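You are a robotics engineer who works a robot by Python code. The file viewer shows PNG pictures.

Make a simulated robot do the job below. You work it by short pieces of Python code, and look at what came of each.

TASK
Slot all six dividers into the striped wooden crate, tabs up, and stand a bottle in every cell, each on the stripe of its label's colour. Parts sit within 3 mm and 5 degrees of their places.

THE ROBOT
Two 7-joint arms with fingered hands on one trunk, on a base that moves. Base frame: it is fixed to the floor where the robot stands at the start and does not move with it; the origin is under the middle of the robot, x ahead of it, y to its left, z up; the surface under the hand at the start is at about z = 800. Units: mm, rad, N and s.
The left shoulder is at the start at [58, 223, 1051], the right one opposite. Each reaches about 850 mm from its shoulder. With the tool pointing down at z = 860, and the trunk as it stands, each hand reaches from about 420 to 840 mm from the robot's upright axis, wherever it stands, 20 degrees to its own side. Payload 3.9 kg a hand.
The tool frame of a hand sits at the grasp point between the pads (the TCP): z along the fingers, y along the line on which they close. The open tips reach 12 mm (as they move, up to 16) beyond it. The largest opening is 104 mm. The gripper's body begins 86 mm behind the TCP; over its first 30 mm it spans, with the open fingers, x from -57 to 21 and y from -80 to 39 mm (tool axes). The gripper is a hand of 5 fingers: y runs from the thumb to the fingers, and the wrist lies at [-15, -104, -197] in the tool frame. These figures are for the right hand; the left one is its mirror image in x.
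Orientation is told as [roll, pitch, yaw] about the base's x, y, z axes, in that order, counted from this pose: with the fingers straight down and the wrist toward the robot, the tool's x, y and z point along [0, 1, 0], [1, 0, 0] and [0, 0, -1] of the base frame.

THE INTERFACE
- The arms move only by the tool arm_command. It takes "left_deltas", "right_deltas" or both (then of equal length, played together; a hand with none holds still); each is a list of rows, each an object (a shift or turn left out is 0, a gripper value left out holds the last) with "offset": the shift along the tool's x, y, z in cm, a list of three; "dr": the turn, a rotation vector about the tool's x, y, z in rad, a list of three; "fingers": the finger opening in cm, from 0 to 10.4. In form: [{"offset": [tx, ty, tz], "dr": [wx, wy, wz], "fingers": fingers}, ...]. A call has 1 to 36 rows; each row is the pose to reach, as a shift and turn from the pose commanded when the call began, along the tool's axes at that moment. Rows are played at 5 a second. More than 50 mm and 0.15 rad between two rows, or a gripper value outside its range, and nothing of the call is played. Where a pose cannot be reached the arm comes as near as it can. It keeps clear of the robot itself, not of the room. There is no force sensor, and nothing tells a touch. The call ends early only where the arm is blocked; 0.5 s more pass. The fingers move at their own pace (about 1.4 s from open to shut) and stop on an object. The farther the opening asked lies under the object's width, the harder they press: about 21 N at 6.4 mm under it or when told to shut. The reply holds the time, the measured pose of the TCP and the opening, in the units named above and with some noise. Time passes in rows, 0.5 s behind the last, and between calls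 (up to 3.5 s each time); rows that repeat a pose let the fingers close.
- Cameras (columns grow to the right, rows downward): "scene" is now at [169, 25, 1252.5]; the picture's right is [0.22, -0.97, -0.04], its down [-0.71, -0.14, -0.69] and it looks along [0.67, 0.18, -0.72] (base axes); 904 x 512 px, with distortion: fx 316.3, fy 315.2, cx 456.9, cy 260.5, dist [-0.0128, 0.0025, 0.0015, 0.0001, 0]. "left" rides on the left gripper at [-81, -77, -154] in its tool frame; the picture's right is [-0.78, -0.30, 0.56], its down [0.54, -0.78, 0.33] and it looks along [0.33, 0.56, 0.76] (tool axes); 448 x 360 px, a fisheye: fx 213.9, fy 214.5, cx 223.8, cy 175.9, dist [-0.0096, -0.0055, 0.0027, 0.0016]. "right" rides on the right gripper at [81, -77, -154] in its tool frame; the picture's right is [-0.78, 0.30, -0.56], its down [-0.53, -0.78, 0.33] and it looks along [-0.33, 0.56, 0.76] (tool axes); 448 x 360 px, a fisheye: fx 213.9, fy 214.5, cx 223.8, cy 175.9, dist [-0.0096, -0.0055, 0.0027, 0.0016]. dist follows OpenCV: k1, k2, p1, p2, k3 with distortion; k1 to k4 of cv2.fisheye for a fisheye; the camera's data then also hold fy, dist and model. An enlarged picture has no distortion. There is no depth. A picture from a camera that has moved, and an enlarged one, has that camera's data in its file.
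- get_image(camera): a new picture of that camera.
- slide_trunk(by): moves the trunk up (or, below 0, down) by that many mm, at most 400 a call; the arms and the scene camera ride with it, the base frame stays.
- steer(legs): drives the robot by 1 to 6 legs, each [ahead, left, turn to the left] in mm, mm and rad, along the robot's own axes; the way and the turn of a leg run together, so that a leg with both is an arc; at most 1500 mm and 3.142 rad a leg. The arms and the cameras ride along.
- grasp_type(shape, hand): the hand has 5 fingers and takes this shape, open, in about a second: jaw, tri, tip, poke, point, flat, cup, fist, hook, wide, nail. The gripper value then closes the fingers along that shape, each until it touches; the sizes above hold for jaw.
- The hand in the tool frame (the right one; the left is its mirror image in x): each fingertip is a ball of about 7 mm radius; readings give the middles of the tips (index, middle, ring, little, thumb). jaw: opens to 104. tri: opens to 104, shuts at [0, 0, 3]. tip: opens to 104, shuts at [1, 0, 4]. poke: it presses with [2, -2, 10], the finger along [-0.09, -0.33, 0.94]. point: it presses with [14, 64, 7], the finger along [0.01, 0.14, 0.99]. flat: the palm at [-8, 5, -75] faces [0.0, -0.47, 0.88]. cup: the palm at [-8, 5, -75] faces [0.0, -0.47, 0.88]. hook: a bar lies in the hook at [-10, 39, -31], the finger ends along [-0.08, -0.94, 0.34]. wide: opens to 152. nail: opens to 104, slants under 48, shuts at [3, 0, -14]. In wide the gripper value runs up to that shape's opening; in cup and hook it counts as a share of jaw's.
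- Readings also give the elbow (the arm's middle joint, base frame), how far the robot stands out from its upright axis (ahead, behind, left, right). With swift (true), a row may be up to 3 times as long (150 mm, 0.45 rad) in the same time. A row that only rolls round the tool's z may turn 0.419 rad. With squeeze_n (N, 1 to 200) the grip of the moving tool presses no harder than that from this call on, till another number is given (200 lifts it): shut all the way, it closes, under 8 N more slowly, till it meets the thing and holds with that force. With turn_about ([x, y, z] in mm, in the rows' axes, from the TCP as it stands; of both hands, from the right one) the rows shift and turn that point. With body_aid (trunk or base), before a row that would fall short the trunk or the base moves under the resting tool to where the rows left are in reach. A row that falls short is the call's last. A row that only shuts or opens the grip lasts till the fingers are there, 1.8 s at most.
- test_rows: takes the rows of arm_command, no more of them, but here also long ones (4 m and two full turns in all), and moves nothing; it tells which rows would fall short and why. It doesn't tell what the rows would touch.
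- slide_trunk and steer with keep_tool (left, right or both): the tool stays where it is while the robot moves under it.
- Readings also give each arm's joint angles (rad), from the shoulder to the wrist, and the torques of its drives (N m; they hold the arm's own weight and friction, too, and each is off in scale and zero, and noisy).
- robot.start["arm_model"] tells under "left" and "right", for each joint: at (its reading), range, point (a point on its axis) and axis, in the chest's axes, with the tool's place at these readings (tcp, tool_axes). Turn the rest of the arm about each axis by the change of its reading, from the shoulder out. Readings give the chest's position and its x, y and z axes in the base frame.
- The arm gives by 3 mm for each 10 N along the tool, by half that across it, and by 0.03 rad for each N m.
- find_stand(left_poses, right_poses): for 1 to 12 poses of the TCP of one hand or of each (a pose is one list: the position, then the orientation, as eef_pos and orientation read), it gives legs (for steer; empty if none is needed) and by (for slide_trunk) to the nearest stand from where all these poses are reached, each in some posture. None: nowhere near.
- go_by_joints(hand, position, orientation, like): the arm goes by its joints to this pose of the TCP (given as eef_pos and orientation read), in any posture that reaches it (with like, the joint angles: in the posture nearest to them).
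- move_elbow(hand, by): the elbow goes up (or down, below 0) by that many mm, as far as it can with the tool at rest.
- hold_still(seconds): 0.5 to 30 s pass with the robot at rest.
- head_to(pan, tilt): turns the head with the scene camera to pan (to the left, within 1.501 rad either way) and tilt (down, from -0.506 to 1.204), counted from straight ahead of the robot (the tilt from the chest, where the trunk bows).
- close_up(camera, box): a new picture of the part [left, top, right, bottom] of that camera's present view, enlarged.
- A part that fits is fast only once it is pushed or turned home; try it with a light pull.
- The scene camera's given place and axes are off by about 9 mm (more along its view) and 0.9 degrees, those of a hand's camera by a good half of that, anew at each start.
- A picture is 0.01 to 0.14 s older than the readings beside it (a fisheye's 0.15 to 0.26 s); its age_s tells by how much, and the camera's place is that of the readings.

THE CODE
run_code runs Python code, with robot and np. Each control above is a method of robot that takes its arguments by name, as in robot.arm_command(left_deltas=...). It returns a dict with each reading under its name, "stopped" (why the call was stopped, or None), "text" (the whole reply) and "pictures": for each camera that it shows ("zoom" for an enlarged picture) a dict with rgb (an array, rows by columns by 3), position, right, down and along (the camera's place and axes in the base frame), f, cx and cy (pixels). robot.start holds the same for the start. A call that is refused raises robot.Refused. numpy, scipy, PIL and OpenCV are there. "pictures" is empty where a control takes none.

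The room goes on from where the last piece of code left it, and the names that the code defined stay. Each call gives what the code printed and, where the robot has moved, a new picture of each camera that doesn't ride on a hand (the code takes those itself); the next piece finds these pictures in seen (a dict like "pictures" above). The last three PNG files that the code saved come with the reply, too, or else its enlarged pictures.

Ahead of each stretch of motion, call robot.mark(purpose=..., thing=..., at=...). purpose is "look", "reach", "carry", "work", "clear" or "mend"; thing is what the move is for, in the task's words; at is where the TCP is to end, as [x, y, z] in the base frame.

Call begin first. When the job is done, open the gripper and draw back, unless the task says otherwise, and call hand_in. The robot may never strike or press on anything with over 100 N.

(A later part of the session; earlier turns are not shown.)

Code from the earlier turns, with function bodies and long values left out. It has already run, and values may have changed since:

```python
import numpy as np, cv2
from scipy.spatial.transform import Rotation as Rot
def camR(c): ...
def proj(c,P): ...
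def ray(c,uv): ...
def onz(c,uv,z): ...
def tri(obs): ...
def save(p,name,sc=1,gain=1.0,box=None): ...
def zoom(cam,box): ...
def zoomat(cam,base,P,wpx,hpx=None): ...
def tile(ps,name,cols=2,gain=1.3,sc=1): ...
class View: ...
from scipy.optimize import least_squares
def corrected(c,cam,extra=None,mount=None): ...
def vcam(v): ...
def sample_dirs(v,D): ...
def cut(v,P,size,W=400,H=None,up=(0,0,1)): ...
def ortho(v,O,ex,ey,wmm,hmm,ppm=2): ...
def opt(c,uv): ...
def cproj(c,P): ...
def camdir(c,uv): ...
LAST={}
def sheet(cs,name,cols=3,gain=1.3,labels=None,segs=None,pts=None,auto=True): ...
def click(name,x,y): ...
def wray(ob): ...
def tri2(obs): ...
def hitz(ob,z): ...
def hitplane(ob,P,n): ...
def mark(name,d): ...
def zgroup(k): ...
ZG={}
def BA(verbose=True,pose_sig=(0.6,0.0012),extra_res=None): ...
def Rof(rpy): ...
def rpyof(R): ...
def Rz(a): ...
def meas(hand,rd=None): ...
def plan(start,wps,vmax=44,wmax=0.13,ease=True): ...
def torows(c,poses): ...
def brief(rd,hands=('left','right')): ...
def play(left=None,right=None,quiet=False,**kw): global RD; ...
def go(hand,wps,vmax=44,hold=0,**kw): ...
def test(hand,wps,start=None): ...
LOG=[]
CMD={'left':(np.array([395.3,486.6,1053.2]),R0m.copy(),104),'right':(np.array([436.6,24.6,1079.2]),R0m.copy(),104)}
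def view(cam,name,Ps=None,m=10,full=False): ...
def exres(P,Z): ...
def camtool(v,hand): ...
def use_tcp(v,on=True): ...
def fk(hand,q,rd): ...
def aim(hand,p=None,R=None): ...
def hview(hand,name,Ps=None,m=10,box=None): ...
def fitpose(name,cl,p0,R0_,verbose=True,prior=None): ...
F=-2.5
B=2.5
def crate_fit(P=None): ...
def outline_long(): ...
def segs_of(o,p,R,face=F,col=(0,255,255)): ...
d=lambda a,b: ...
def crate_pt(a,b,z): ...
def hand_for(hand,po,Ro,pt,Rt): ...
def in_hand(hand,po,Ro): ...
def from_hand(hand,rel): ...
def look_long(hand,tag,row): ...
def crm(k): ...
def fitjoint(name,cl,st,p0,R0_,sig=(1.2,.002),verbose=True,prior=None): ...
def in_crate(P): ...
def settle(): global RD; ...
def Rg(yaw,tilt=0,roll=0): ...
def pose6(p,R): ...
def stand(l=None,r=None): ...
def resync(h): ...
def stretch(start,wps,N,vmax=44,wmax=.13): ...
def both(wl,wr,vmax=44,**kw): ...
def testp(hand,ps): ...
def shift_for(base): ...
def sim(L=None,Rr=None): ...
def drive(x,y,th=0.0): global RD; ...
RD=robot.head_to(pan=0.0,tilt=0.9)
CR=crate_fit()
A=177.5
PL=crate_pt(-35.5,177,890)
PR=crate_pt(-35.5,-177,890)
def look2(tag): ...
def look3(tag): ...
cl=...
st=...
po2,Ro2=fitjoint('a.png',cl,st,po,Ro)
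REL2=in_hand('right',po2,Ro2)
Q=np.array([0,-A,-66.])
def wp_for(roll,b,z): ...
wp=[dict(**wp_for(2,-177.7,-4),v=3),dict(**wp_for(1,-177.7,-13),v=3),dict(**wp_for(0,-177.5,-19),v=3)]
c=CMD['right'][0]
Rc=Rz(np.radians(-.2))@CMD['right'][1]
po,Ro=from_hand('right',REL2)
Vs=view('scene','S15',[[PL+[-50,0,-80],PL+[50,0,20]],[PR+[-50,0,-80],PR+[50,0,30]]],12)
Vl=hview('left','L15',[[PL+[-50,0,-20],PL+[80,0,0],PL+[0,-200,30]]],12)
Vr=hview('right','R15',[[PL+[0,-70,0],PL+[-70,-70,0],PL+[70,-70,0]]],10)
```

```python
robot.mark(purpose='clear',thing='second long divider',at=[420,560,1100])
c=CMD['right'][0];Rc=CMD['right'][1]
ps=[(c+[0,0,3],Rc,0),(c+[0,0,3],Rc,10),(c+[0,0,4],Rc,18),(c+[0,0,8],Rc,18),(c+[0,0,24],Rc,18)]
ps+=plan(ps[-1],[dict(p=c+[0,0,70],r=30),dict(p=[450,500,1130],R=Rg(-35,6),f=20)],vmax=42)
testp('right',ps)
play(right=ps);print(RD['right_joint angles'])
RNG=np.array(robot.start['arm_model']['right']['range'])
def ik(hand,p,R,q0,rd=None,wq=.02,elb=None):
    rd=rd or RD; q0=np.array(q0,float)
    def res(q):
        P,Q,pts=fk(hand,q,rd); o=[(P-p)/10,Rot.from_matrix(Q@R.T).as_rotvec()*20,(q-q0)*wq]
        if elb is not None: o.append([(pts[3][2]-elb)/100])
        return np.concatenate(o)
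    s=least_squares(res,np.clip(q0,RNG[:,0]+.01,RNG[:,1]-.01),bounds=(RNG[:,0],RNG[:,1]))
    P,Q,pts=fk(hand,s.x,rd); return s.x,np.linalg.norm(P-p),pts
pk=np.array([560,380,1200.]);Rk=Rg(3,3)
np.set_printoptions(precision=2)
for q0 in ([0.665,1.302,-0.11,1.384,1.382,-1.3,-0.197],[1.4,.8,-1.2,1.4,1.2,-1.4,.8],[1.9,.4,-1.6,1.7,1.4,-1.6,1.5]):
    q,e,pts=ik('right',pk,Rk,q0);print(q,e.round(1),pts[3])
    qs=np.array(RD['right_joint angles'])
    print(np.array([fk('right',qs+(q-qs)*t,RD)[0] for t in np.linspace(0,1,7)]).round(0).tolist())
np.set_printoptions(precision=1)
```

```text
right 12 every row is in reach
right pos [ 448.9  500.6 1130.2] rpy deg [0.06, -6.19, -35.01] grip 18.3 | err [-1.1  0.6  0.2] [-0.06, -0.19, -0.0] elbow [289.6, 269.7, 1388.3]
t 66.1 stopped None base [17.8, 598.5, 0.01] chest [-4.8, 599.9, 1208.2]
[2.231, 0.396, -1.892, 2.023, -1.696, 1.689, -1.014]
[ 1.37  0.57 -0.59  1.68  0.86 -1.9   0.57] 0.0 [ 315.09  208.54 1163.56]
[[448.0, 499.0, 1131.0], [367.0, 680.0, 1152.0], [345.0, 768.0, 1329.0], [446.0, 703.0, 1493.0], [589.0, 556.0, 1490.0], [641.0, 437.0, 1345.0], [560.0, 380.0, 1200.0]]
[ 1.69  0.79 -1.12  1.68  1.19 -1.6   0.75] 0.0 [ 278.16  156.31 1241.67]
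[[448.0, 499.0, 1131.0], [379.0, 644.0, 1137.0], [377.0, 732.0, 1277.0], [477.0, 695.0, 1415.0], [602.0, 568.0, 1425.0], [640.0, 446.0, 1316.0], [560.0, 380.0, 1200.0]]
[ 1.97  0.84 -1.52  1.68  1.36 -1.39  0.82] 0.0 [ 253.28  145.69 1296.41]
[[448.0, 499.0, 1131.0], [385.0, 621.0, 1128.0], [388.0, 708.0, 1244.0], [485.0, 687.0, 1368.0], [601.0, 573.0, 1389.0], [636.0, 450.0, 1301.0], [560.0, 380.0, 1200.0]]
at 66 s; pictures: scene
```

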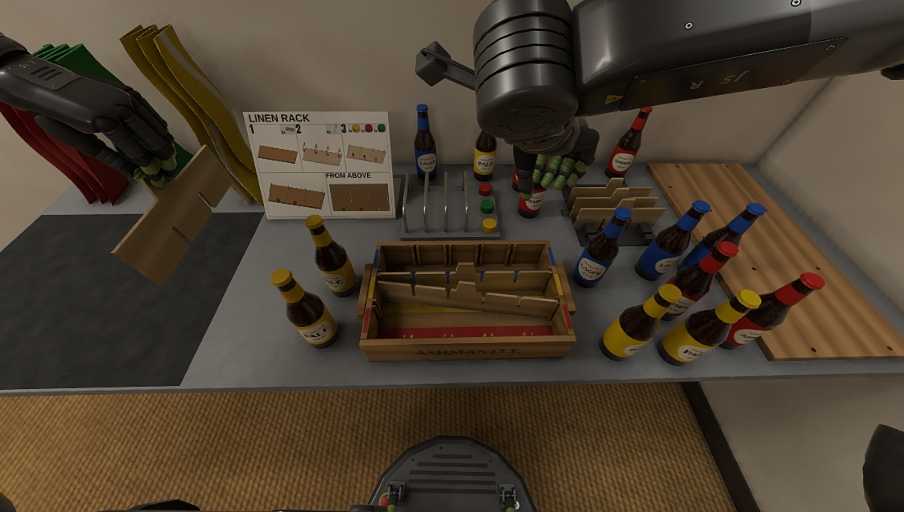

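```python
settle();print(RD['right_fingertips'])
box=[crate_pt(a,b,z) for a in(-120,120) for b in(-200,200) for z in (830,940)]
Vs=view('scene','S16',[box],5);Vl=hview('left','L16',[box],5);Vr=hview('right','R16',[box],5)
sheet([cut(Vs,crate_pt(0,0,880),420,1400,760)],'a.png')
sheet([cut(Vl,crate_pt(0,0,880),300,750),cut(Vr,crate_pt(0,0,880),420,750)],'b.png')
```

```text
[[5.8, 17.0, 4.1], [-10.3, 16.9, 4.0], [-26.8, 18.0, 0.2], [-42.9, 18.9, -11.4], [-0.1, -16.5, 3.6]]
at 67 s; pictures: scene, a.png, b.png
```

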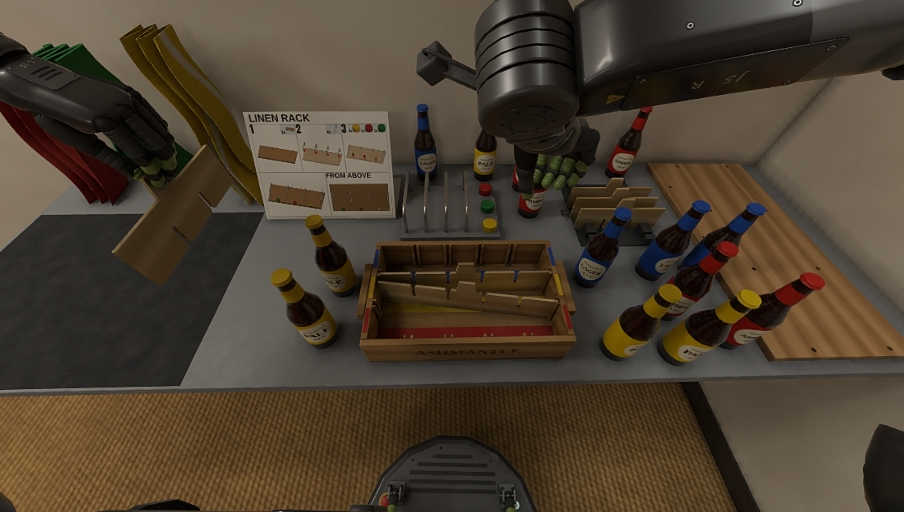

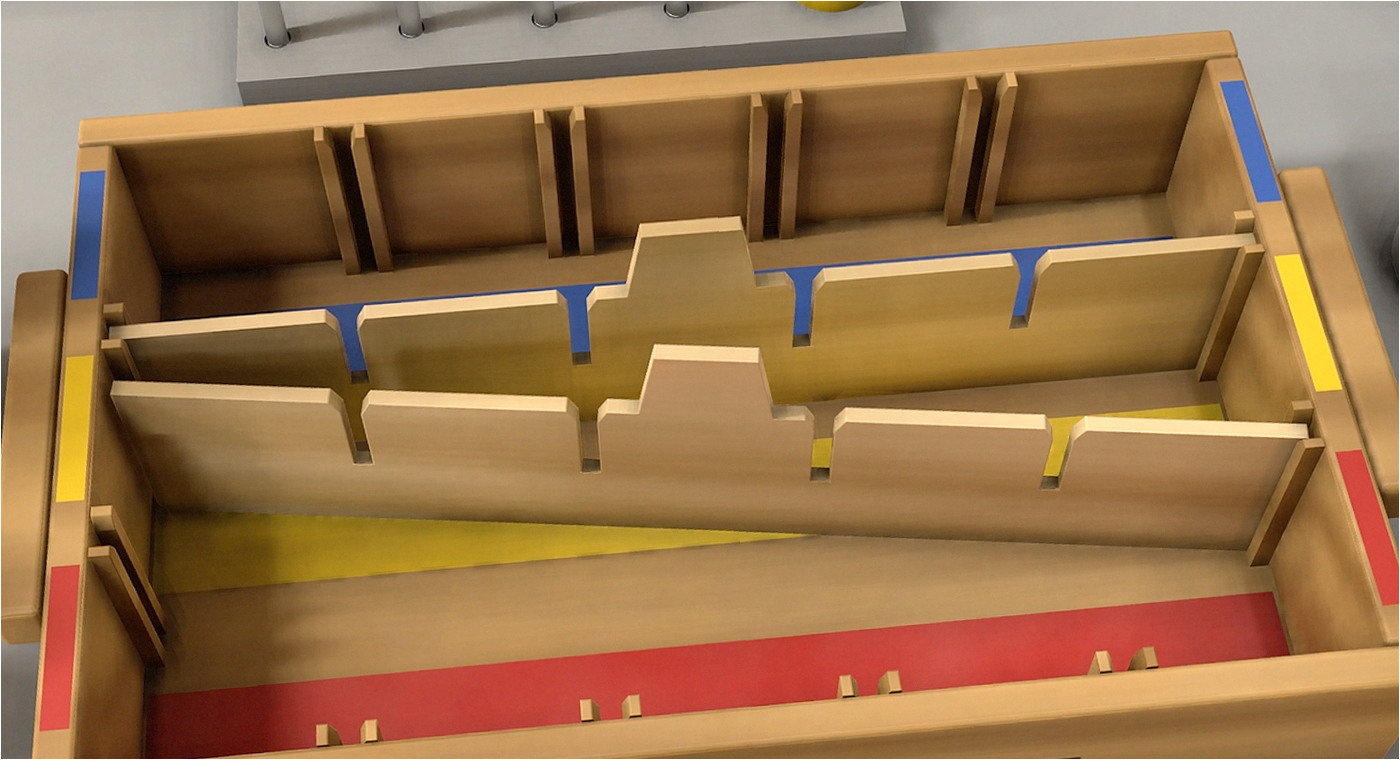

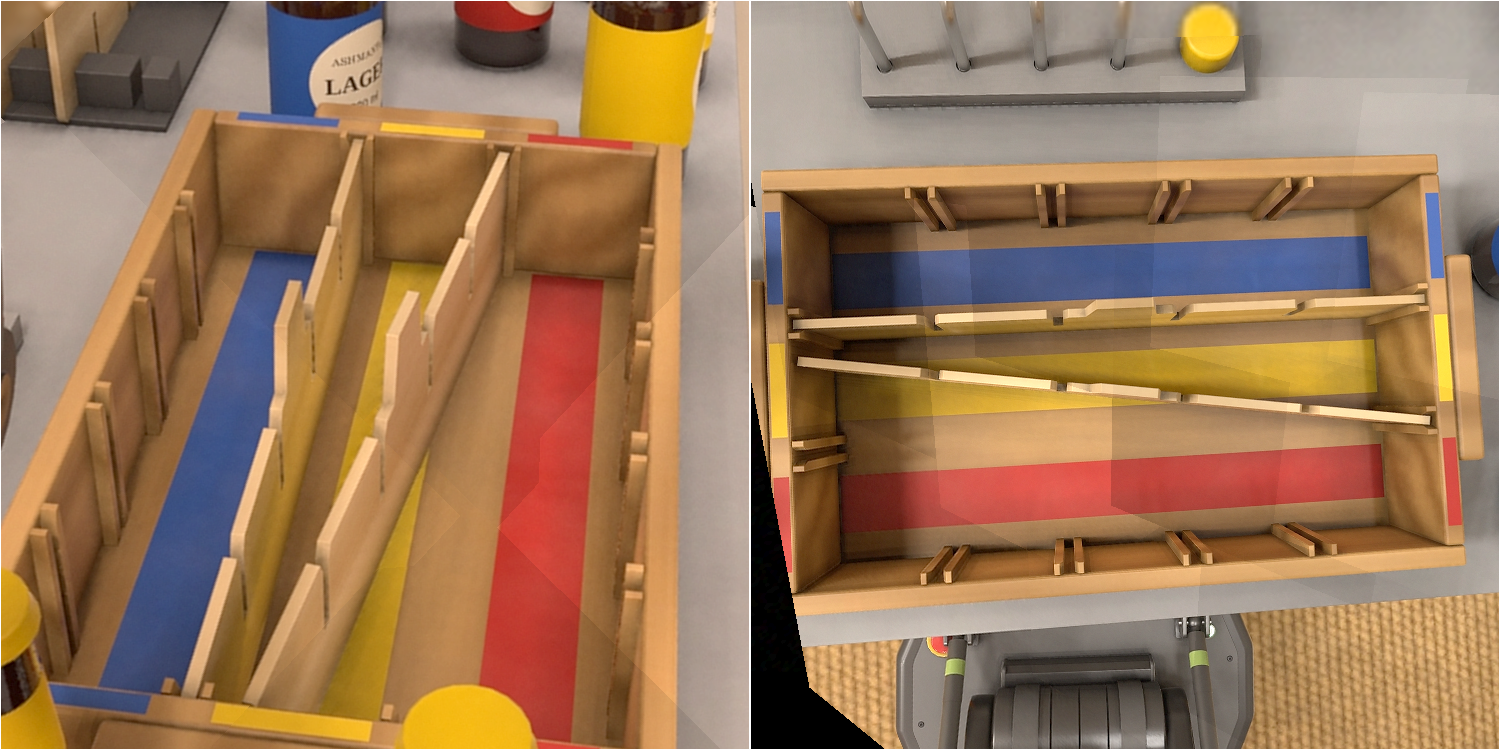

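```python
sta=[('Lb_bo',[(80,171)]),('Lb_bi',[(105,170)]),('Lb_fi',[(97,298)]),('Lb_fo',[(70,299)]),('Ly_bo',[(65,356)]),('Ly_bi',[(93,355)]),('Ly_fi',[(85,501)]),('Ly_fo',[(55,502)]),('Lr_bo',[(50,566)]),('Lr_bi',[(79,565)]),('Lr_fi',[(70,730)]),('Lr_fo',[(40,731)]),
('Rb_bi',[(1220,82)]),('Rb_bo',[(1243,81)]),('Rb_fi',[(1257,202)]),('Rb_fo',[(1281,200)]),('Ry_bi',[(1274,255)]),('Ry_bo',[(1298,254)]),('Ry_fi',[(1315,391)]),('Ry_fo',[(1342,389)]),('Rr_bi',[(1336,451)]),('Rr_bo',[(1362,450)])]
E=np.array([hitz(click('a.png',*l[0]),ZG['rim'])-crm(k) for k,l in sta]);print('crate shift L',E[:12].mean(0),'R',E[12:].mean(0))
ca=lambda *xy:click('a.png',*xy);cb=lambda *xy:click('b.png',*xy)
cl=[((F,A,0),[ca(112,396),cb(797,365)]),((B,A,0),[ca(114,381),cb(798,356)]),((F,-A,0),[ca(1307,438),cb(1430,424)]),((B,-A,0),[ca(1305,425),cb(1430,416)]),((F,15,30),[ca(651,361),cb(401,333)]),((B,15,30),[cb(386,332)]),((F,-15,30),[ca(761,364),cb(418,293)]),((B,-15,30),[cb(405,291)])]
po,Ro=fitpose(None,cl,crate_pt(-10,0,879),Rz(-.08))
print([in_crate(po+Ro@np.array(m)) for m in [(0,A,0),(0,-A,0),(0,0,30)]])
for nm,xy in (('L1 tab fl',(638,237)),('L1 tab fr',(742,229)),('L1 left',(110,339)),('L1 right',(1255,245))):
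    print(nm,in_crate(hitplane(ca(*xy),crate_pt(33,0,0),Rz(CR[2])[:,0])))
```

```text
crate shift L [-0.5 -0.3  0. ] R [-0.5 -0.3  0. ]
fit p [430.7 582.9 880.7] rpy [0.81, -0.92, -4.97] sd [0.3 0.2 0.2] [0.14, 0.73, 0.11] res [1.5, 2.2, 1.2, 2.1, 0.3, 0.4, 0.5, 0.5, 1.5, 1.6, 0.9, 0.4, 0.6, 0.9]
[array([ 14.2, 174.8,  -1.4]), array([ -34.9, -176.7,   -6.4]), array([-10.9,  -1.3,  26.1])]
L1 tab fl [33.  15.1 25.1]
L1 tab fr [ 33.  -15.9  24.8]
L1 left [ 33.  176.8  -4.6]
L1 right [  33.  -178.3   -5.4]
at 67 s; pictures: none, as the robot has not moved
```

```python
_click=click
def click(name,x,y):
    if isinstance(x,View): return (x,y)
    return _click(name,x,y)
stb=[('Lb_bi',(781,212)),('Lb_fi',(783,305)),('Ly_bi',(785,343)),('Ly_fi',(787,437)),('Lr_bi',(790,477)),('Rb_bi',(1425,193)),('Rb_bo',(1438,192)),('Rb_fi',(1432,279)),('Ry_bi',(1434,314)),('Ry_bo',(1447,314)),('Ry_fi',(1439,402)),('Ry_fo',(1452,401)),('Rr_bi',(1442,438)),('Rr_bo',(1455,437)),('Rr_fi',(1449,526)),('Rr_fo',(1462,525)),
('Ly_bi',(213,702)),('Ly_fi',(373,720)),('Ly_bo',(210,721)),('Ly_fo',(370,739)),('Ry_bi',(381,131)),('Ry_fi',(484,138)),('Rr_bi',(528,142)),('Rr_fi',(632,150)),('Rb_bi',(236,120)),('Rb_fi',(338,127))]
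st=[(k,[ca(*l[0])]) for k,l in sta]+[(k,[cb(*xy)]) for k,xy in stb]
po,Ro=fitjoint(None,cl,st,po,Ro)
print([in_crate(po+Ro@np.array(m)) for m in [(0,A,0),(0,-A,0),(0,0,30)]])
yawL2=np.degrees(Rot.from_matrix(Ro).as_euler('xyz'))[2]
Rt=Rg(yawL2,5); TR=po+Ro@np.array([0,2,19.5]);print(TR,yawL2)
wp=[dict(p=TR+[0,0,110],R=Rt,f=15,r=40),dict(p=TR+[0,0,36],v=28)]
testp('right',plan(CMD['right'],wp+[dict(p=TR),dict(p=TR+[0,0,90]),dict(p=[404,584,985],R=Rg(9,6.5)),dict(p=[404,584,895])]))
```

```text
fit p [431.  583.6 880.2] rpy [0.05, -0.4, -5.28] sd [0.2 0.2 0.2] [0.14, 0.48, 0.06]
 res obj [0.5, 0.6, 0.1, 0.6, 0.1, 0.6, 0.4, 0.2, 0.7, 1.4, 0.6, 0.8, 0.8, 1.1] static [0.3, 0.1, 0.3, 0.6, 0.6, 0.1, 0.6, 0.4, 0.5, 0.3, 0.5, 0.3, 0.2, 0.4, 0.3, 0.3, 0.2, 0.1, 0.5, 0.2, 0.3, 0.4, 0.5, 0.3, 0.3, 0.4, 0.6, 0.2, 0.2, 0.4, 0.2, 0.3, 0.6, 0.4, 0.4, 0.2, 0.1, 0.3, 0.8, 0.3, 0.1, 0.5, 0.5, 0.2, 0.6, 0.3, 0.3, 0.2]
 views [('S16', [-0.8, -0.5, 0.4], [-0.0, 0.05, 0.01]), ('R16', [0.7, 0.4, 0.1], [-0.04, 0.05, -0.0]), ('L16', [1.4, 2.1, -0.6], [0.03, -0.08, -0.07])]
[array([ 15.5, 175.3,  -4.2]), array([ -35.6, -176. ,   -4.5]), array([-10.2,  -0.3,  25.7])]
[431.1 585.6 899.7] -5.278175456047865
right 15 every row is in reach
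at 67 s; pictures: scene
```

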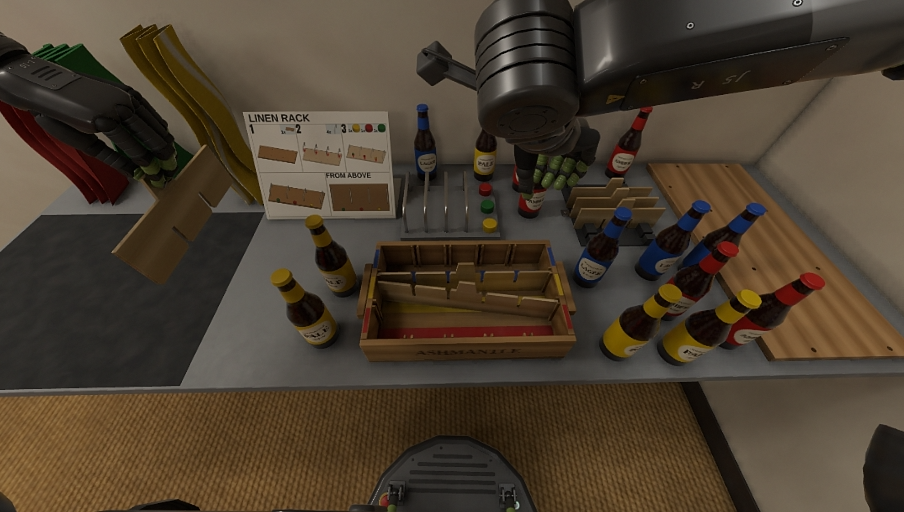

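```python
robot.mark(purpose='mend',thing='second long divider, out of its left guide',at=TR.round(1).tolist())
Rt=Rg(yawL2+5,6)
go('right',[dict(p=TR+[0,0,110],R=Rt,f=15,r=40),dict(p=TR+[0,0,30],v=28)])
e=meas('right')[0]-CMD['right'][0]
go('right',[dict(p=TR-e,v=12)])
er=meas('right')[0]-TR;print(er,RD['right_fingertips'])
if np.abs(er).max()<3.5 and not RD['stopped']:
    cr_=CMD['right']
    play(right=[(cr_[0]-er*.8,cr_[1],10),(cr_[0]-er*.8,cr_[1],0),(cr_[0]-er*.8,cr_[1],0)])
    print(RD['right_fingertips'])
tr=meas('right')[0]
Vr=hview('right','Ra',[[tr],[PL],[PR]],25);Vl=hview('left','La',[[tr]],20)
sheet([cut(Vr,tr,100,530),cut(Vl,tr,100,530),cut(Vr,crate_pt(0,170,880),140,530)],'a.png')
```

```text
right pos [432.4 585.7 929.6] rpy deg [-0.17, -6.13, -0.29] grip 15.0 | err [ 1.3  0.1 -0.1] [-0.17, -0.13, -0.03] elbow [351.8, 316.3, 1278.4]
t 68.8 stopped None base [17.8, 598.6, 0.01] chest [-3.3, 599.4, 1209.1]
right pos [430.2 584.5 899.7] rpy deg [-0.17, -6.13, -0.29] grip 15.0 | err [ 0.5 -1.  -0.2] [-0.17, -0.13, -0.03] elbow [358.2, 321.5, 1254.6]
t 70.0 stopped None base [17.8, 598.6, 0.01] chest [-3.3, 599.5, 1209.1]
[-0.9 -1.1 -0. ] [[6.1, 14.8, 4.9], [-10.8, 15.9, 4.2], [-26.8, 16.0, -0.3], [-43.2, 18.3, -12.2], [0.5, -16.3, 3.6]]
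right pos [429.  586.7 899.8] rpy deg [-0.11, -6.07, -0.4] grip 1.3 | err [-1.4  0.3 -0.1] [-0.11, -0.07, -0.13] elbow [359.3, 323.7, 1250.3]
t 71.4 stopped None base [17.8, 598.6, 0.01] chest [-3.3, 599.5, 1208.6]
[[6.9, 7.3, 3.9], [-10.3, 5.8, 3.7], [-27.1, 1.4, 0.8], [-43.0, 4.1, -11.3], [0.7, -7.0, 2.0]]
at 71 s; pictures: scene, a.png
```

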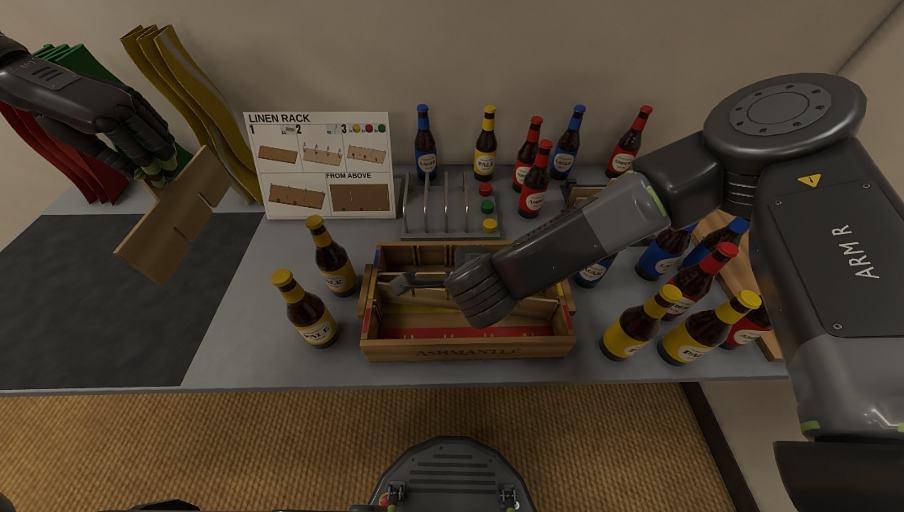

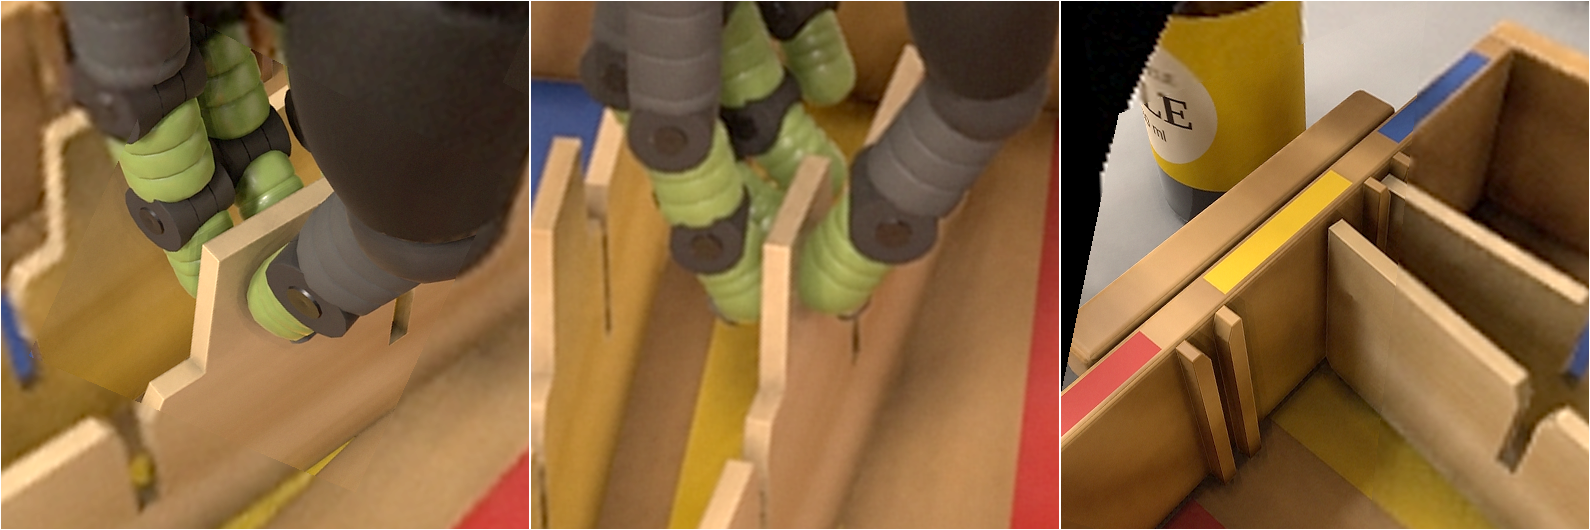

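```python
REL2=in_hand('right',po,Ro)
ph,Rh=hand_for('right',po,Ro,crate_pt(-35.5,0,ZG['rim']+82),Rz(CR[2]));a=aim('right',ph,Rh);print(ph,np.degrees(rpyof(Rh)))
c=CMD['right'][0]
ps=plan(CMD['right'],[dict(p=c+[0,0,94],v=16,r=8),dict(**a,v=8)],wmax=.04)
play(right=ps,quiet=True);settle();brief(RD,['right']);print(RD['right_fingertips'],RD['left_fingertips'])
po,Ro=from_hand('right',REL2)
def look4(tag,dz=30):
    Vs=view('scene','S'+tag,[[PL+[-50,0,-20],PL+[50,0,80]],[PR+[-50,0,-20],PR+[50,0,80]]],12)
    Vl=hview('left','L'+tag,[[PL+[-50,0,-20],PL+[60,0,80],PL+[60,0,-20]]],12)
    Vr=hview('right','R'+tag,[[PL+[-50,0,-20],PL+[50,0,80]],[PR+[-50,0,-20],PR+[50,0,80]]],10)
    sheet([cut(Vs,PL+[0,0,dz],130,530),cut(Vs,PR+[0,0,dz],130,530),cut(Vl,PL+[0,0,dz],130,530),cut(Vr,PL+[0,0,dz],130,530),cut(Vr,PR+[0,0,dz],130,530)],'a.png')
    return Vs,Vl,Vr
Vs,Vl,Vr=look4('17')
```

```text
[403.2 585.4 986.1] [-0.1 -5.7  7.9]
right pos [405.4 585.8 987.9] rpy deg [-0.11, -5.61, 7.96] grip 1.0 | err [0.7 0.8 1.7] [-0.1, -0.03, -0.04] elbow [332.8, 284.0, 1311.2]
t 74.6 stopped None base [17.8, 598.6, 0.01] chest [-3.4, 599.3, 1208.6]
[[4.5, 8.2, 3.5], [-10.1, 7.3, 3.3], [-27.1, 1.4, 0.8], [-43.0, 4.1, -11.3], [0.0, -7.2, 2.2]] [[-1.1, 8.4, 4.0], [10.6, 8.2, 3.2], [27.3, 3.4, -0.4], [42.1, 5.5, -12.1], [1.8, -6.2, 2.4]]
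at 75 s; pictures: scene, a.png
```

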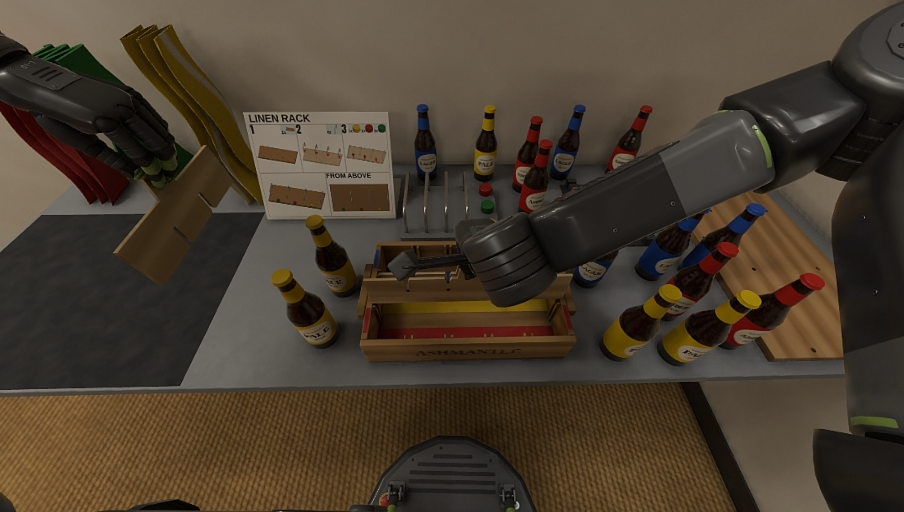

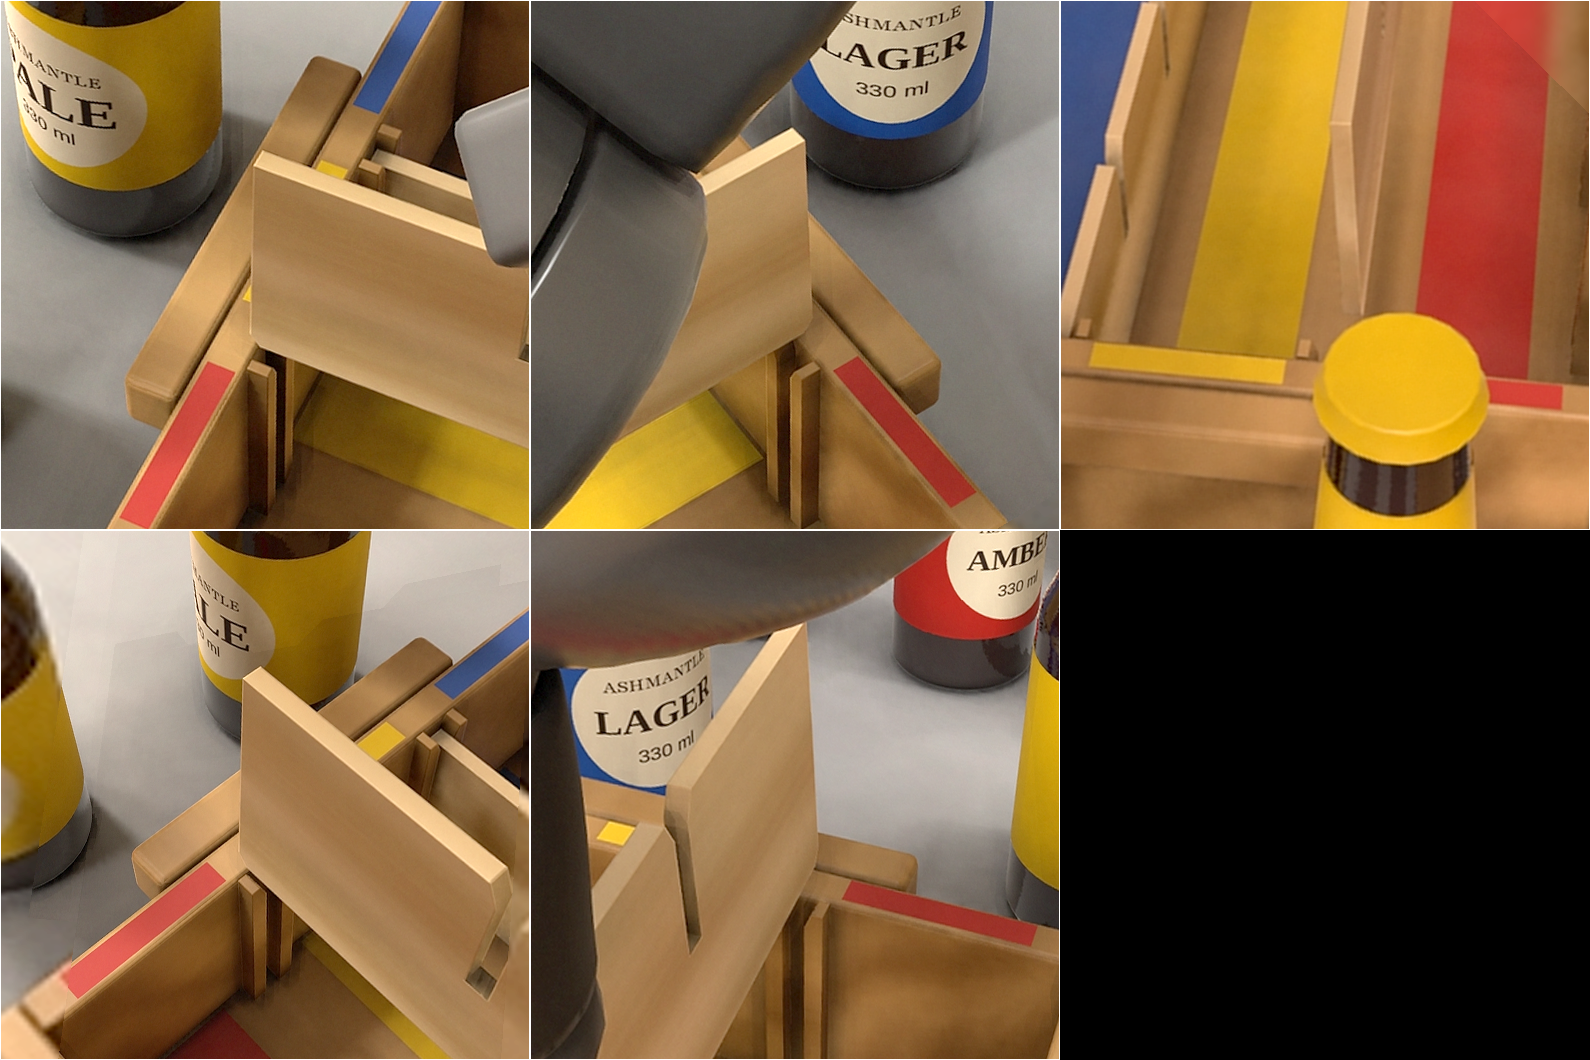

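```python
cl=[((F,A,0),[(253,165),(1351,124),(243,677)]),((B,A,0),[(261,151),(1330,124),(261,667)]),((F,A,-66),[(250,333),(238,853)]),((F,A-3,-70),[(258,346),(1363,313),(247,872)]),
((F,-A,0),[(805,140)]),((B,-A,0),[(793,127)]),((F,-A,-66),[(813,322),(818,861)]),((F,-A+3,-70),[(804,338)]),((F,112.5,0),[(493,884)]),((F,-112.5,0),[(690,787)])]
st=[('Lb_fo',[(353,106),(436,686)]),('Lb_fi',[(378,114),(454,701)]),('Lr_bo',[(210,361),(208,862)]),('Lr_bi',[(235,372),(225,879)]),('Lr_fi',[(148,527),(1563,386),(77,998)]),('Lr_fo',[(120,516),(1561,410)]),
('Rr_bi',[(833,370),(843,897)]),('Rr_bo',[(857,357),(850,881)]),('Rr_fi',[(949,508),(1031,946)]),('Rr_fo',[(976,493),(1036,928)]),('Ly_bi',[(1094,343),(405,736)]),('Ly_bo',[(1088,366),(387,721)]),('Ly_fi',[(1286,361)]),('Ly_fo',[(1283,385)]),('Ry_bi',[(597,838)]),('Ry_bo',[(608,821)])]
print('pred',po,np.degrees(Rot.from_matrix(Ro).as_euler('xyz')))
po,Ro=fitjoint('a.png',cl,st,po,Ro)
print([in_crate(po+Ro@np.array(m)) for m in [(0,A,-70),(0,-A,-70),(0,A,0),(0,-A,0)]])
```

```text
pred [407.7 583.  968.3] [0.  0.1 3.1]
fit p [404.5 582.6 968.1] rpy [-0.13, 3.23, 3.53] sd [0.2 0.2 0.2] [0.08, 0.17, 0.06]
 res obj [0.2, 0.2, 0.4, 0.6, 0.4, 0.2, 0.4, 0.1, 0.7, 0.7, 1.0, 0.5, 0.7, 0.2, 3.1, 0.4, 0.4, 0.5] static [0.3, 0.6, 0.1, 0.6, 0.5, 0.1, 0.4, 0.5, 0.5, 0.2, 0.3, 0.3, 0.1, 0.1, 0.8, 0.3, 0.1, 0.6, 0.1, 0.1, 0.5, 0.1, 0.4, 0.1, 0.3, 0.1, 0.3, 0.2, 0.3]
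 views [('S17', [0.1, -0.1, 0.2], [0.03, -0.05, -0.01]), ('L17', [-0.4, 0.6, -0.7], [-0.07, 0.04, 0.02]), ('R17', [-0.9, 0.0, 0.9], [0.08, 0.05, -0.02])]
[array([-42.2, 177.3,  13.3]), array([ -38.9, -177.6,   14. ]), array([-38.3, 177.5,  83.2]), array([ -34.9, -177.5,   83.9])]
at 75 s; pictures: none, as the robot has not moved
```

```python
robot.mark(purpose='carry',thing='second long divider',at=[405,585,899])
REL2=in_hand('right',po,Ro)
def wpq(roll,b,z,a_=-35.5):
    po_,Ro_=from_hand('right',REL2)
    Rt=Rz(CR[2])@Rot.from_euler('x',np.radians(roll)).as_matrix()
    return aim('right',*hand_for('right',po_,Ro_,crate_pt(a_,b,ZG['rim']+z)-Rt@Q,Rt))
def corners(): 
    po_,Ro_=from_hand('right',REL2); return [in_crate(po_+Ro_@np.array(m)) for m in [(0,A,-66),(0,-A,-66)]]
go('right',[dict(**wpq(2,-176.3,8),v=5)],quiet=True);settle();brief(RD,['right']);print(corners(),RD['right_fingertips'])
go('right',[dict(**wpq(2,-176.6,-3),v=4),dict(**wpq(1.8,-177.7,-6),v=3),dict(**wpq(1,-177.7,-13),v=3),dict(**wpq(0,-177.5,-19),v=3)],quiet=True);settle();brief(RD,['right']);print(corners(),RD['right_fingertips'])
po,Ro=from_hand('right',REL2)
Vs,Vl,Vr=look4('18',15)
sheet(LAST['a.png'][0],'a.png',pts=[po+Ro@np.array(m) for m in [(F,A,0),(F,-A,0)]])
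```

```text
right pos [405.3 584.1 983.3] rpy deg [1.89, -9.0, 7.16] grip 1.2 | err [0.5 1.  0.3] [0.01, -0.01, 0.0] elbow [335.5, 280.8, 1306.9]
t 75.8 stopped None base [17.8, 598.6, 0.01] chest [-3.4, 599.2, 1208.6]
[array([-35.9, 178.9,  19.4]), array([ -35.5, -175.8,    6.3])] [[1.3, 6.6, 3.5], [-10.4, 5.5, 2.5], [-27.1, 1.4, 0.8], [-43.0, 4.1, -11.3], [0.0, -7.2, 2.2]]
right pos [404.1 585.5 951.5] rpy deg [0.06, -8.59, 7.45] grip 0.7 | err [-0.8  0.8  0.4] [0.27, 0.27, 0.06] elbow [345.7, 300.6, 1281.2]
t 78.9 stopped None base [17.8, 598.6, 0.01] chest [-3.4, 599.4, 1208.6]
[array([-37.4, 177.8, -18.1]), array([ -37.1, -177.2,  -19.8])] [[6.7, 6.7, 4.3], [-11.5, 8.5, 4.7], [-27.1, 1.4, 0.8], [-43.0, 4.1, -11.3], [-1.1, -7.5, 2.4]]
at 79 s; pictures: scene, a.png
```

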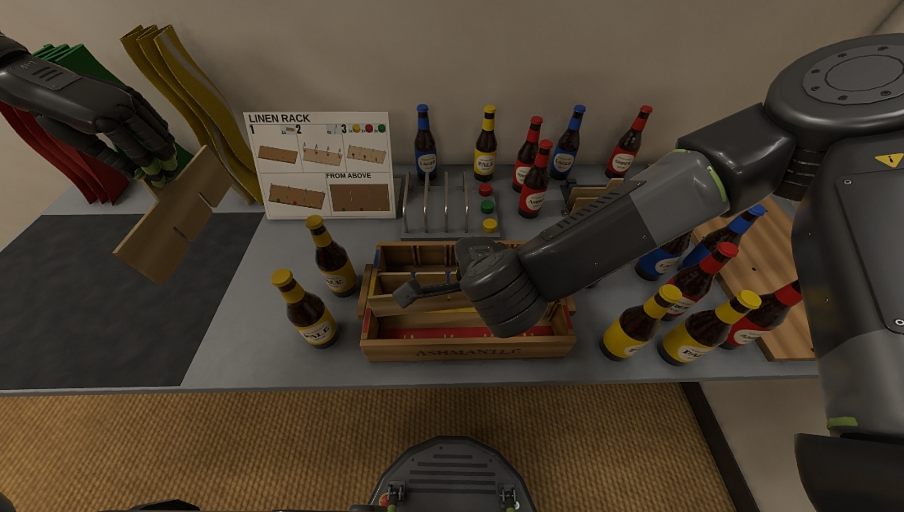

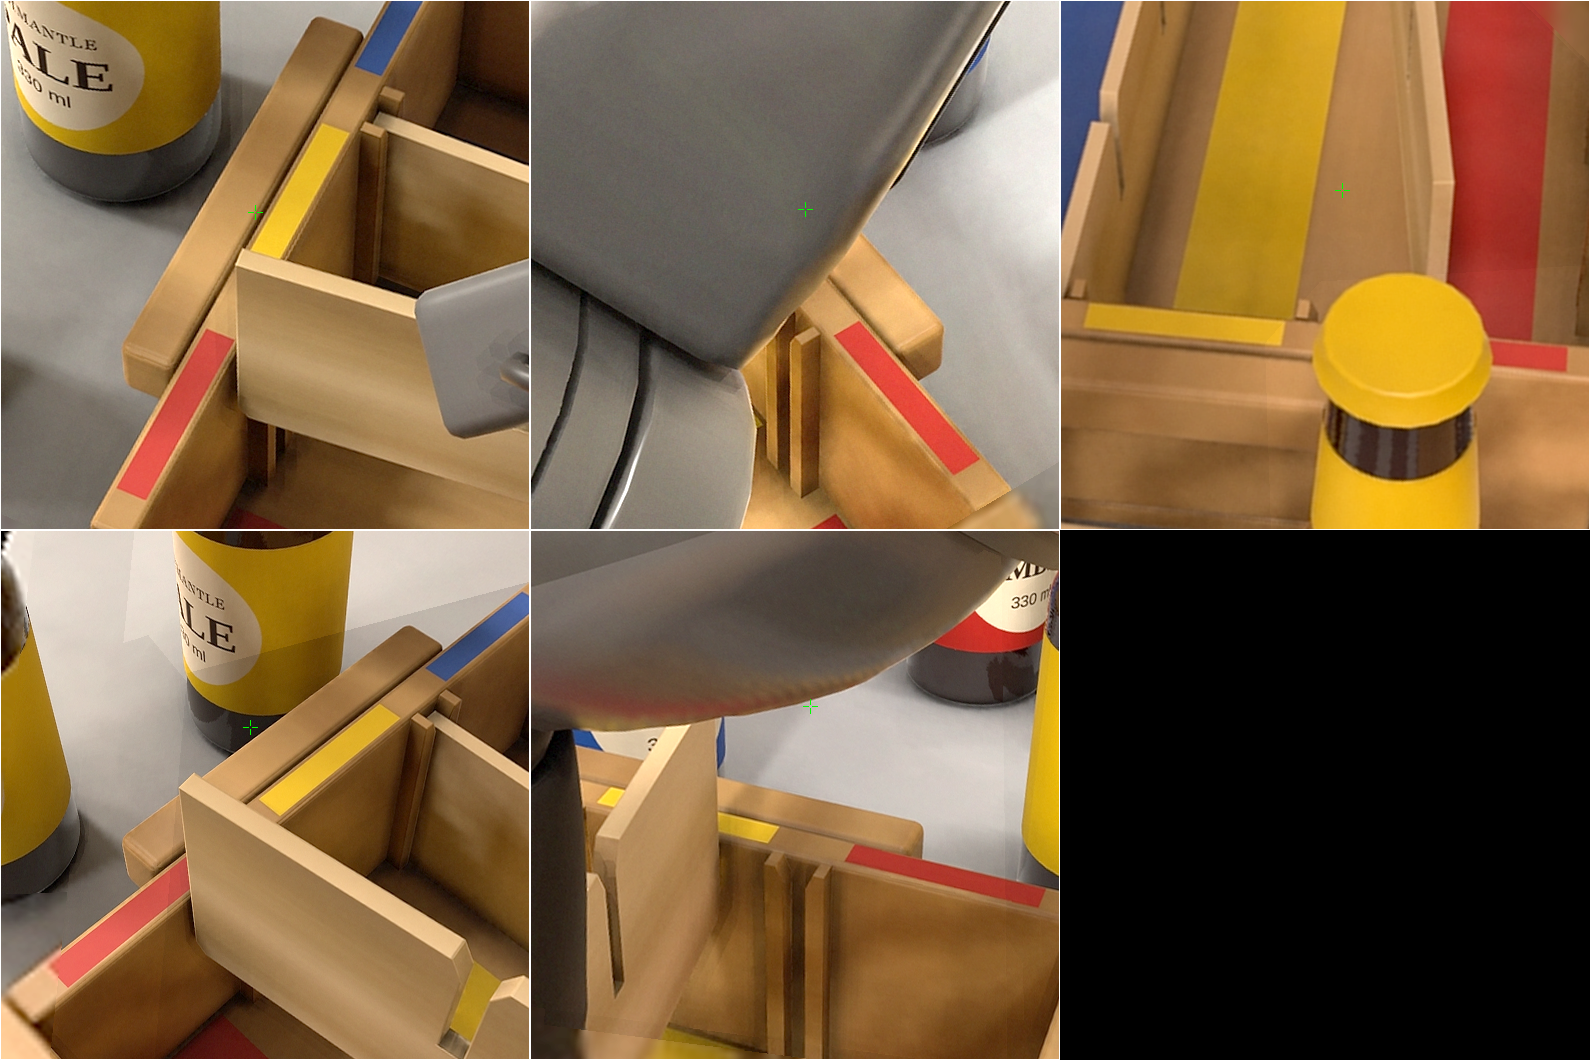

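```python
cl=[((F,A,0),[(236,263),(1454,182),(179,785)]),((B,A,0),[(243,248),(1433,182),(196,774)]),((F,A,-66),[(240,403),(194,938)]),((F,A-3,-70),[(248,418),(204,956)]),((F,112.5,0),[(450,957)]),((F,-112.5,0),[(618,842)]),((B,-112.5,0),[(597,839)])]
st=[('Lb_fo',[(354,66)]),('Lb_fi',[(379,76)]),('Ly_bo',[(323,123),(1084,326),(381,704)]),('Ly_bi',[(349,133),(1091,304),(400,718)]),('Lr_bo',[(208,329)]),('Lr_bi',[(234,340)]),('Lr_fi',[(145,501)]),('Lr_fo',[(117,490)]),
('Rr_bi',[(834,335),(845,861)]),('Rr_bo',[(859,321),(853,845)]),('Rr_fi',[(952,475),(1039,907)]),('Rr_fo',[(979,460),(1044,889)]),('Ly_fi',[(1285,321),(277,815)]),('Ly_fo',[(1282,345),(258,799)]),('Ry_fi',[(769,843)]),('Ry_fo',[(778,826)])]
po,Ro=fitjoint('a.png',cl,st,po,Rz(.18))
print([in_crate(po+Ro@np.array(m)) for m in [(0,A,-70),(0,-A,-70),(0,A,0),(0,-A,0)]])
for l in LOG[-12:]: print(l['clock'],l['right_grip_width'],l['right_fingertips'][0],l['right_fingertips'][1],l['right_fingertips'][4],'|',l['left_fingertips'][0],l['left_fingertips'][1],l['left_fingertips'][4])
```

```text
fit p [406.3 581.8 932.4] rpy [0.91, -1.94, 10.67] sd [0.3 0.2 0.3] [0.17, 0.8, 0.09]
 res obj [4.6, 3.2, 0.2, 4.1, 3.3, 0.8, 4.3, 1.6, 2.9, 2.4, 0.4, 0.3, 0.3] static [0.4, 0.5, 0.3, 0.3, 0.6, 0.3, 0.1, 0.3, 0.4, 0.5, 0.5, 0.6, 0.3, 0.4, 0.4, 0.2, 0.5, 0.2, 0.0, 0.5, 0.8, 0.4, 0.4, 0.5, 0.3, 0.4]
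 views [('S18', [-0.6, 0.3, -0.2], [0.06, 0.01, -0.01]), ('L18', [-0.6, 0.9, 0.8], [-0.1, 0.05, -0.18]), ('R18', [-0.0, -1.2, 1.4], [-0.05, 0.04, 0.13])]
[array([-56.4, 176.4, -19.3]), array([  -8.8, -175.3,  -25. ]), array([-58.6, 175. ,  50.6]), array([ -11. , -176.7,   45. ])]
52.5 0.1 [8.8, 5.6, 3.8] [-11.1, 6.4, 2.9] [-2.5, 1.5, 0.0] | [-1.1, 8.4, 4.0] [11.3, 8.1, 3.7] [1.5, -6.0, 1.6]
54.4 0.1 [8.8, 5.6, 3.8] [-11.1, 6.4, 2.9] [-2.5, 1.5, 0.0] | [-1.1, 8.4, 4.0] [10.6, 8.2, 3.2] [1.8, -6.2, 2.4]
56.7 0.1 [8.8, 5.6, 3.8] [-11.1, 6.4, 2.9] [-2.5, 1.5, 0.0] | [-1.1, 8.4, 4.0] [10.6, 8.2, 3.2] [1.8, -6.2, 2.4]
59.4 0.1 [8.8, 5.6, 3.8] [-11.1, 6.4, 2.9] [-2.5, 1.5, 0.0] | [-1.1, 8.4, 4.0] [10.6, 8.2, 3.2] [1.8, -6.2, 2.4]
62.1 0.1 [8.8, 4.5, 4.2] [-10.4, 7.5, 3.4] [-4.4, 2.1, 0.3] | [-1.1, 8.4, 4.0] [10.6, 8.2, 3.2] [1.8, -6.2, 2.4]
66.1 18.3 [5.8, 17.0, 4.1] [-10.3, 16.9, 4.0] [-0.1, -16.5, 3.6] | [-1.1, 8.4, 4.0] [10.6, 8.2, 3.2] [1.8, -6.2, 2.4]
68.8 15.0 [6.1, 14.8, 4.9] [-10.8, 15.9, 4.2] [0.5, -16.3, 3.6] | [-1.1, 8.4, 4.0] [10.6, 8.2, 3.2] [1.8, -6.2, 2.4]
70.0 15.0 [6.1, 14.8, 4.9] [-10.8, 15.9, 4.2] [0.5, -16.3, 3.6] | [-1.1, 8.4, 4.0] [10.6, 8.2, 3.2] [1.8, -6.2, 2.4]
71.4 1.3 [6.9, 7.3, 3.9] [-10.3, 5.8, 3.7] [0.7, -7.0, 2.0] | [-1.1, 8.4, 4.0] [10.6, 8.2, 3.2] [1.8, -6.2, 2.4]
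74.1 1.0 [4.5, 8.2, 3.5] [-10.1, 7.3, 3.3] [0.0, -7.2, 2.2] | [-1.1, 8.4, 4.0] [10.6, 8.2, 3.2] [1.8, -6.2, 2.4]
75.3 1.2 [4.5, 8.2, 3.5] [-10.1, 7.3, 3.3] [0.0, -7.2, 2.2] | [-1.1, 8.4, 4.0] [10.6, 8.2, 3.2] [1.8, -6.2, 2.4]
78.4 0.7 [8.8, 6.1, 3.9] [-11.5, 8.5, 4.7] [-1.1, -7.5, 2.4] | [-1.1, 8.4, 4.0] [10.6, 8.2, 3.2] [1.8, -6.2, 2.4]
at 79 s; pictures: none, as the robot has not moved
```

```python
robot.mark(purpose='mend',thing='second long divider, wobbling in the pinch',at=[405,585,985])
def leftend_a():
    v=hview('left','tmp',[[PL+[-25,0,50]]],5); return cut(v,PL+[0,0,30],110,300)
ims=[leftend_a()]
play(right=[CMD['right']]*3,squeeze_n=9,quiet=True);print(RD['clock'],RD['right_grip_width'],RD['right_fingertips']);ims.append(leftend_a())
for i in range(2):
    settle();print(RD['clock'],RD['right_grip_width'],RD['right_fingertips']);ims.append(leftend_a())
sheet(ims,'b.png',cols=4)
```

```text
80.1 1.3 [[7.4, 5.9, 3.9], [-10.9, 6.9, 3.8], [-27.1, 1.4, 0.8], [-43.0, 4.1, -11.3], [-0.3, -8.9, 3.3]]
80.6 0.8 [[6.6, 7.2, 4.5], [-10.9, 6.9, 3.8], [-27.1, 1.4, 0.8], [-43.0, 4.1, -11.3], [-0.3, -8.9, 3.3]]
81.1 0.8 [[6.6, 7.2, 4.5], [-10.9, 6.9, 3.8], [-27.1, 1.4, 0.8], [-43.0, 4.1, -11.3], [-0.3, -8.9, 3.3]]
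at 81 s; pictures: scene, b.png
```

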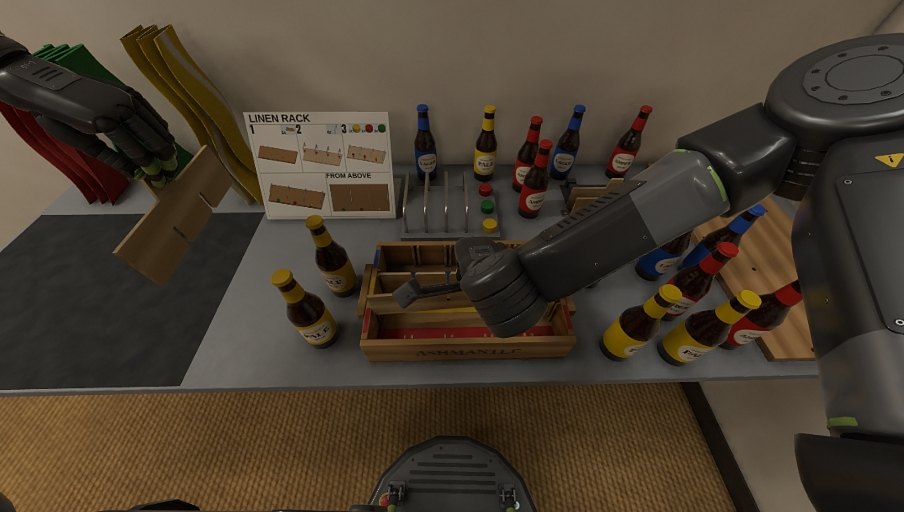

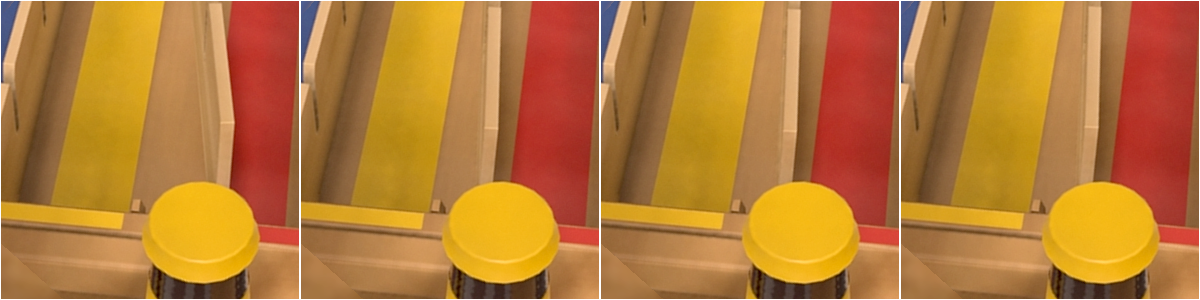

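```python
c=CMD['right'][0]
go('right',[dict(p=c+[1.3,0,36],v=12)],quiet=True);settle();brief(RD,['right']);print(RD['right_fingertips'])
ims=[leftend_a()];settle();print(RD['right_fingertips']);ims.append(leftend_a());sheet(ims,'b.png')
Vs,Vl,Vr=look4('19')
```

```text
right pos [406.4 586.  987.7] rpy deg [0.06, -8.59, 7.45] grip 0.9 | err [0.2 1.3 0.6] [0.27, 0.27, 0.06] elbow [338.0, 290.1, 1306.4]
t 83.0 stopped None base [17.8, 598.6, 0.01] chest [-3.4, 599.3, 1208.6]
[[6.6, 7.2, 4.5], [-10.9, 6.9, 3.8], [-27.1, 1.4, 0.8], [-43.0, 4.1, -11.3], [-0.3, -8.9, 3.3]]
[[6.6, 7.2, 4.5], [-10.9, 6.9, 3.8], [-27.1, 1.4, 0.8], [-43.0, 4.1, -11.3], [-0.3, -8.9, 3.3]]
at 83 s; pictures: scene, b.png, a.png
```

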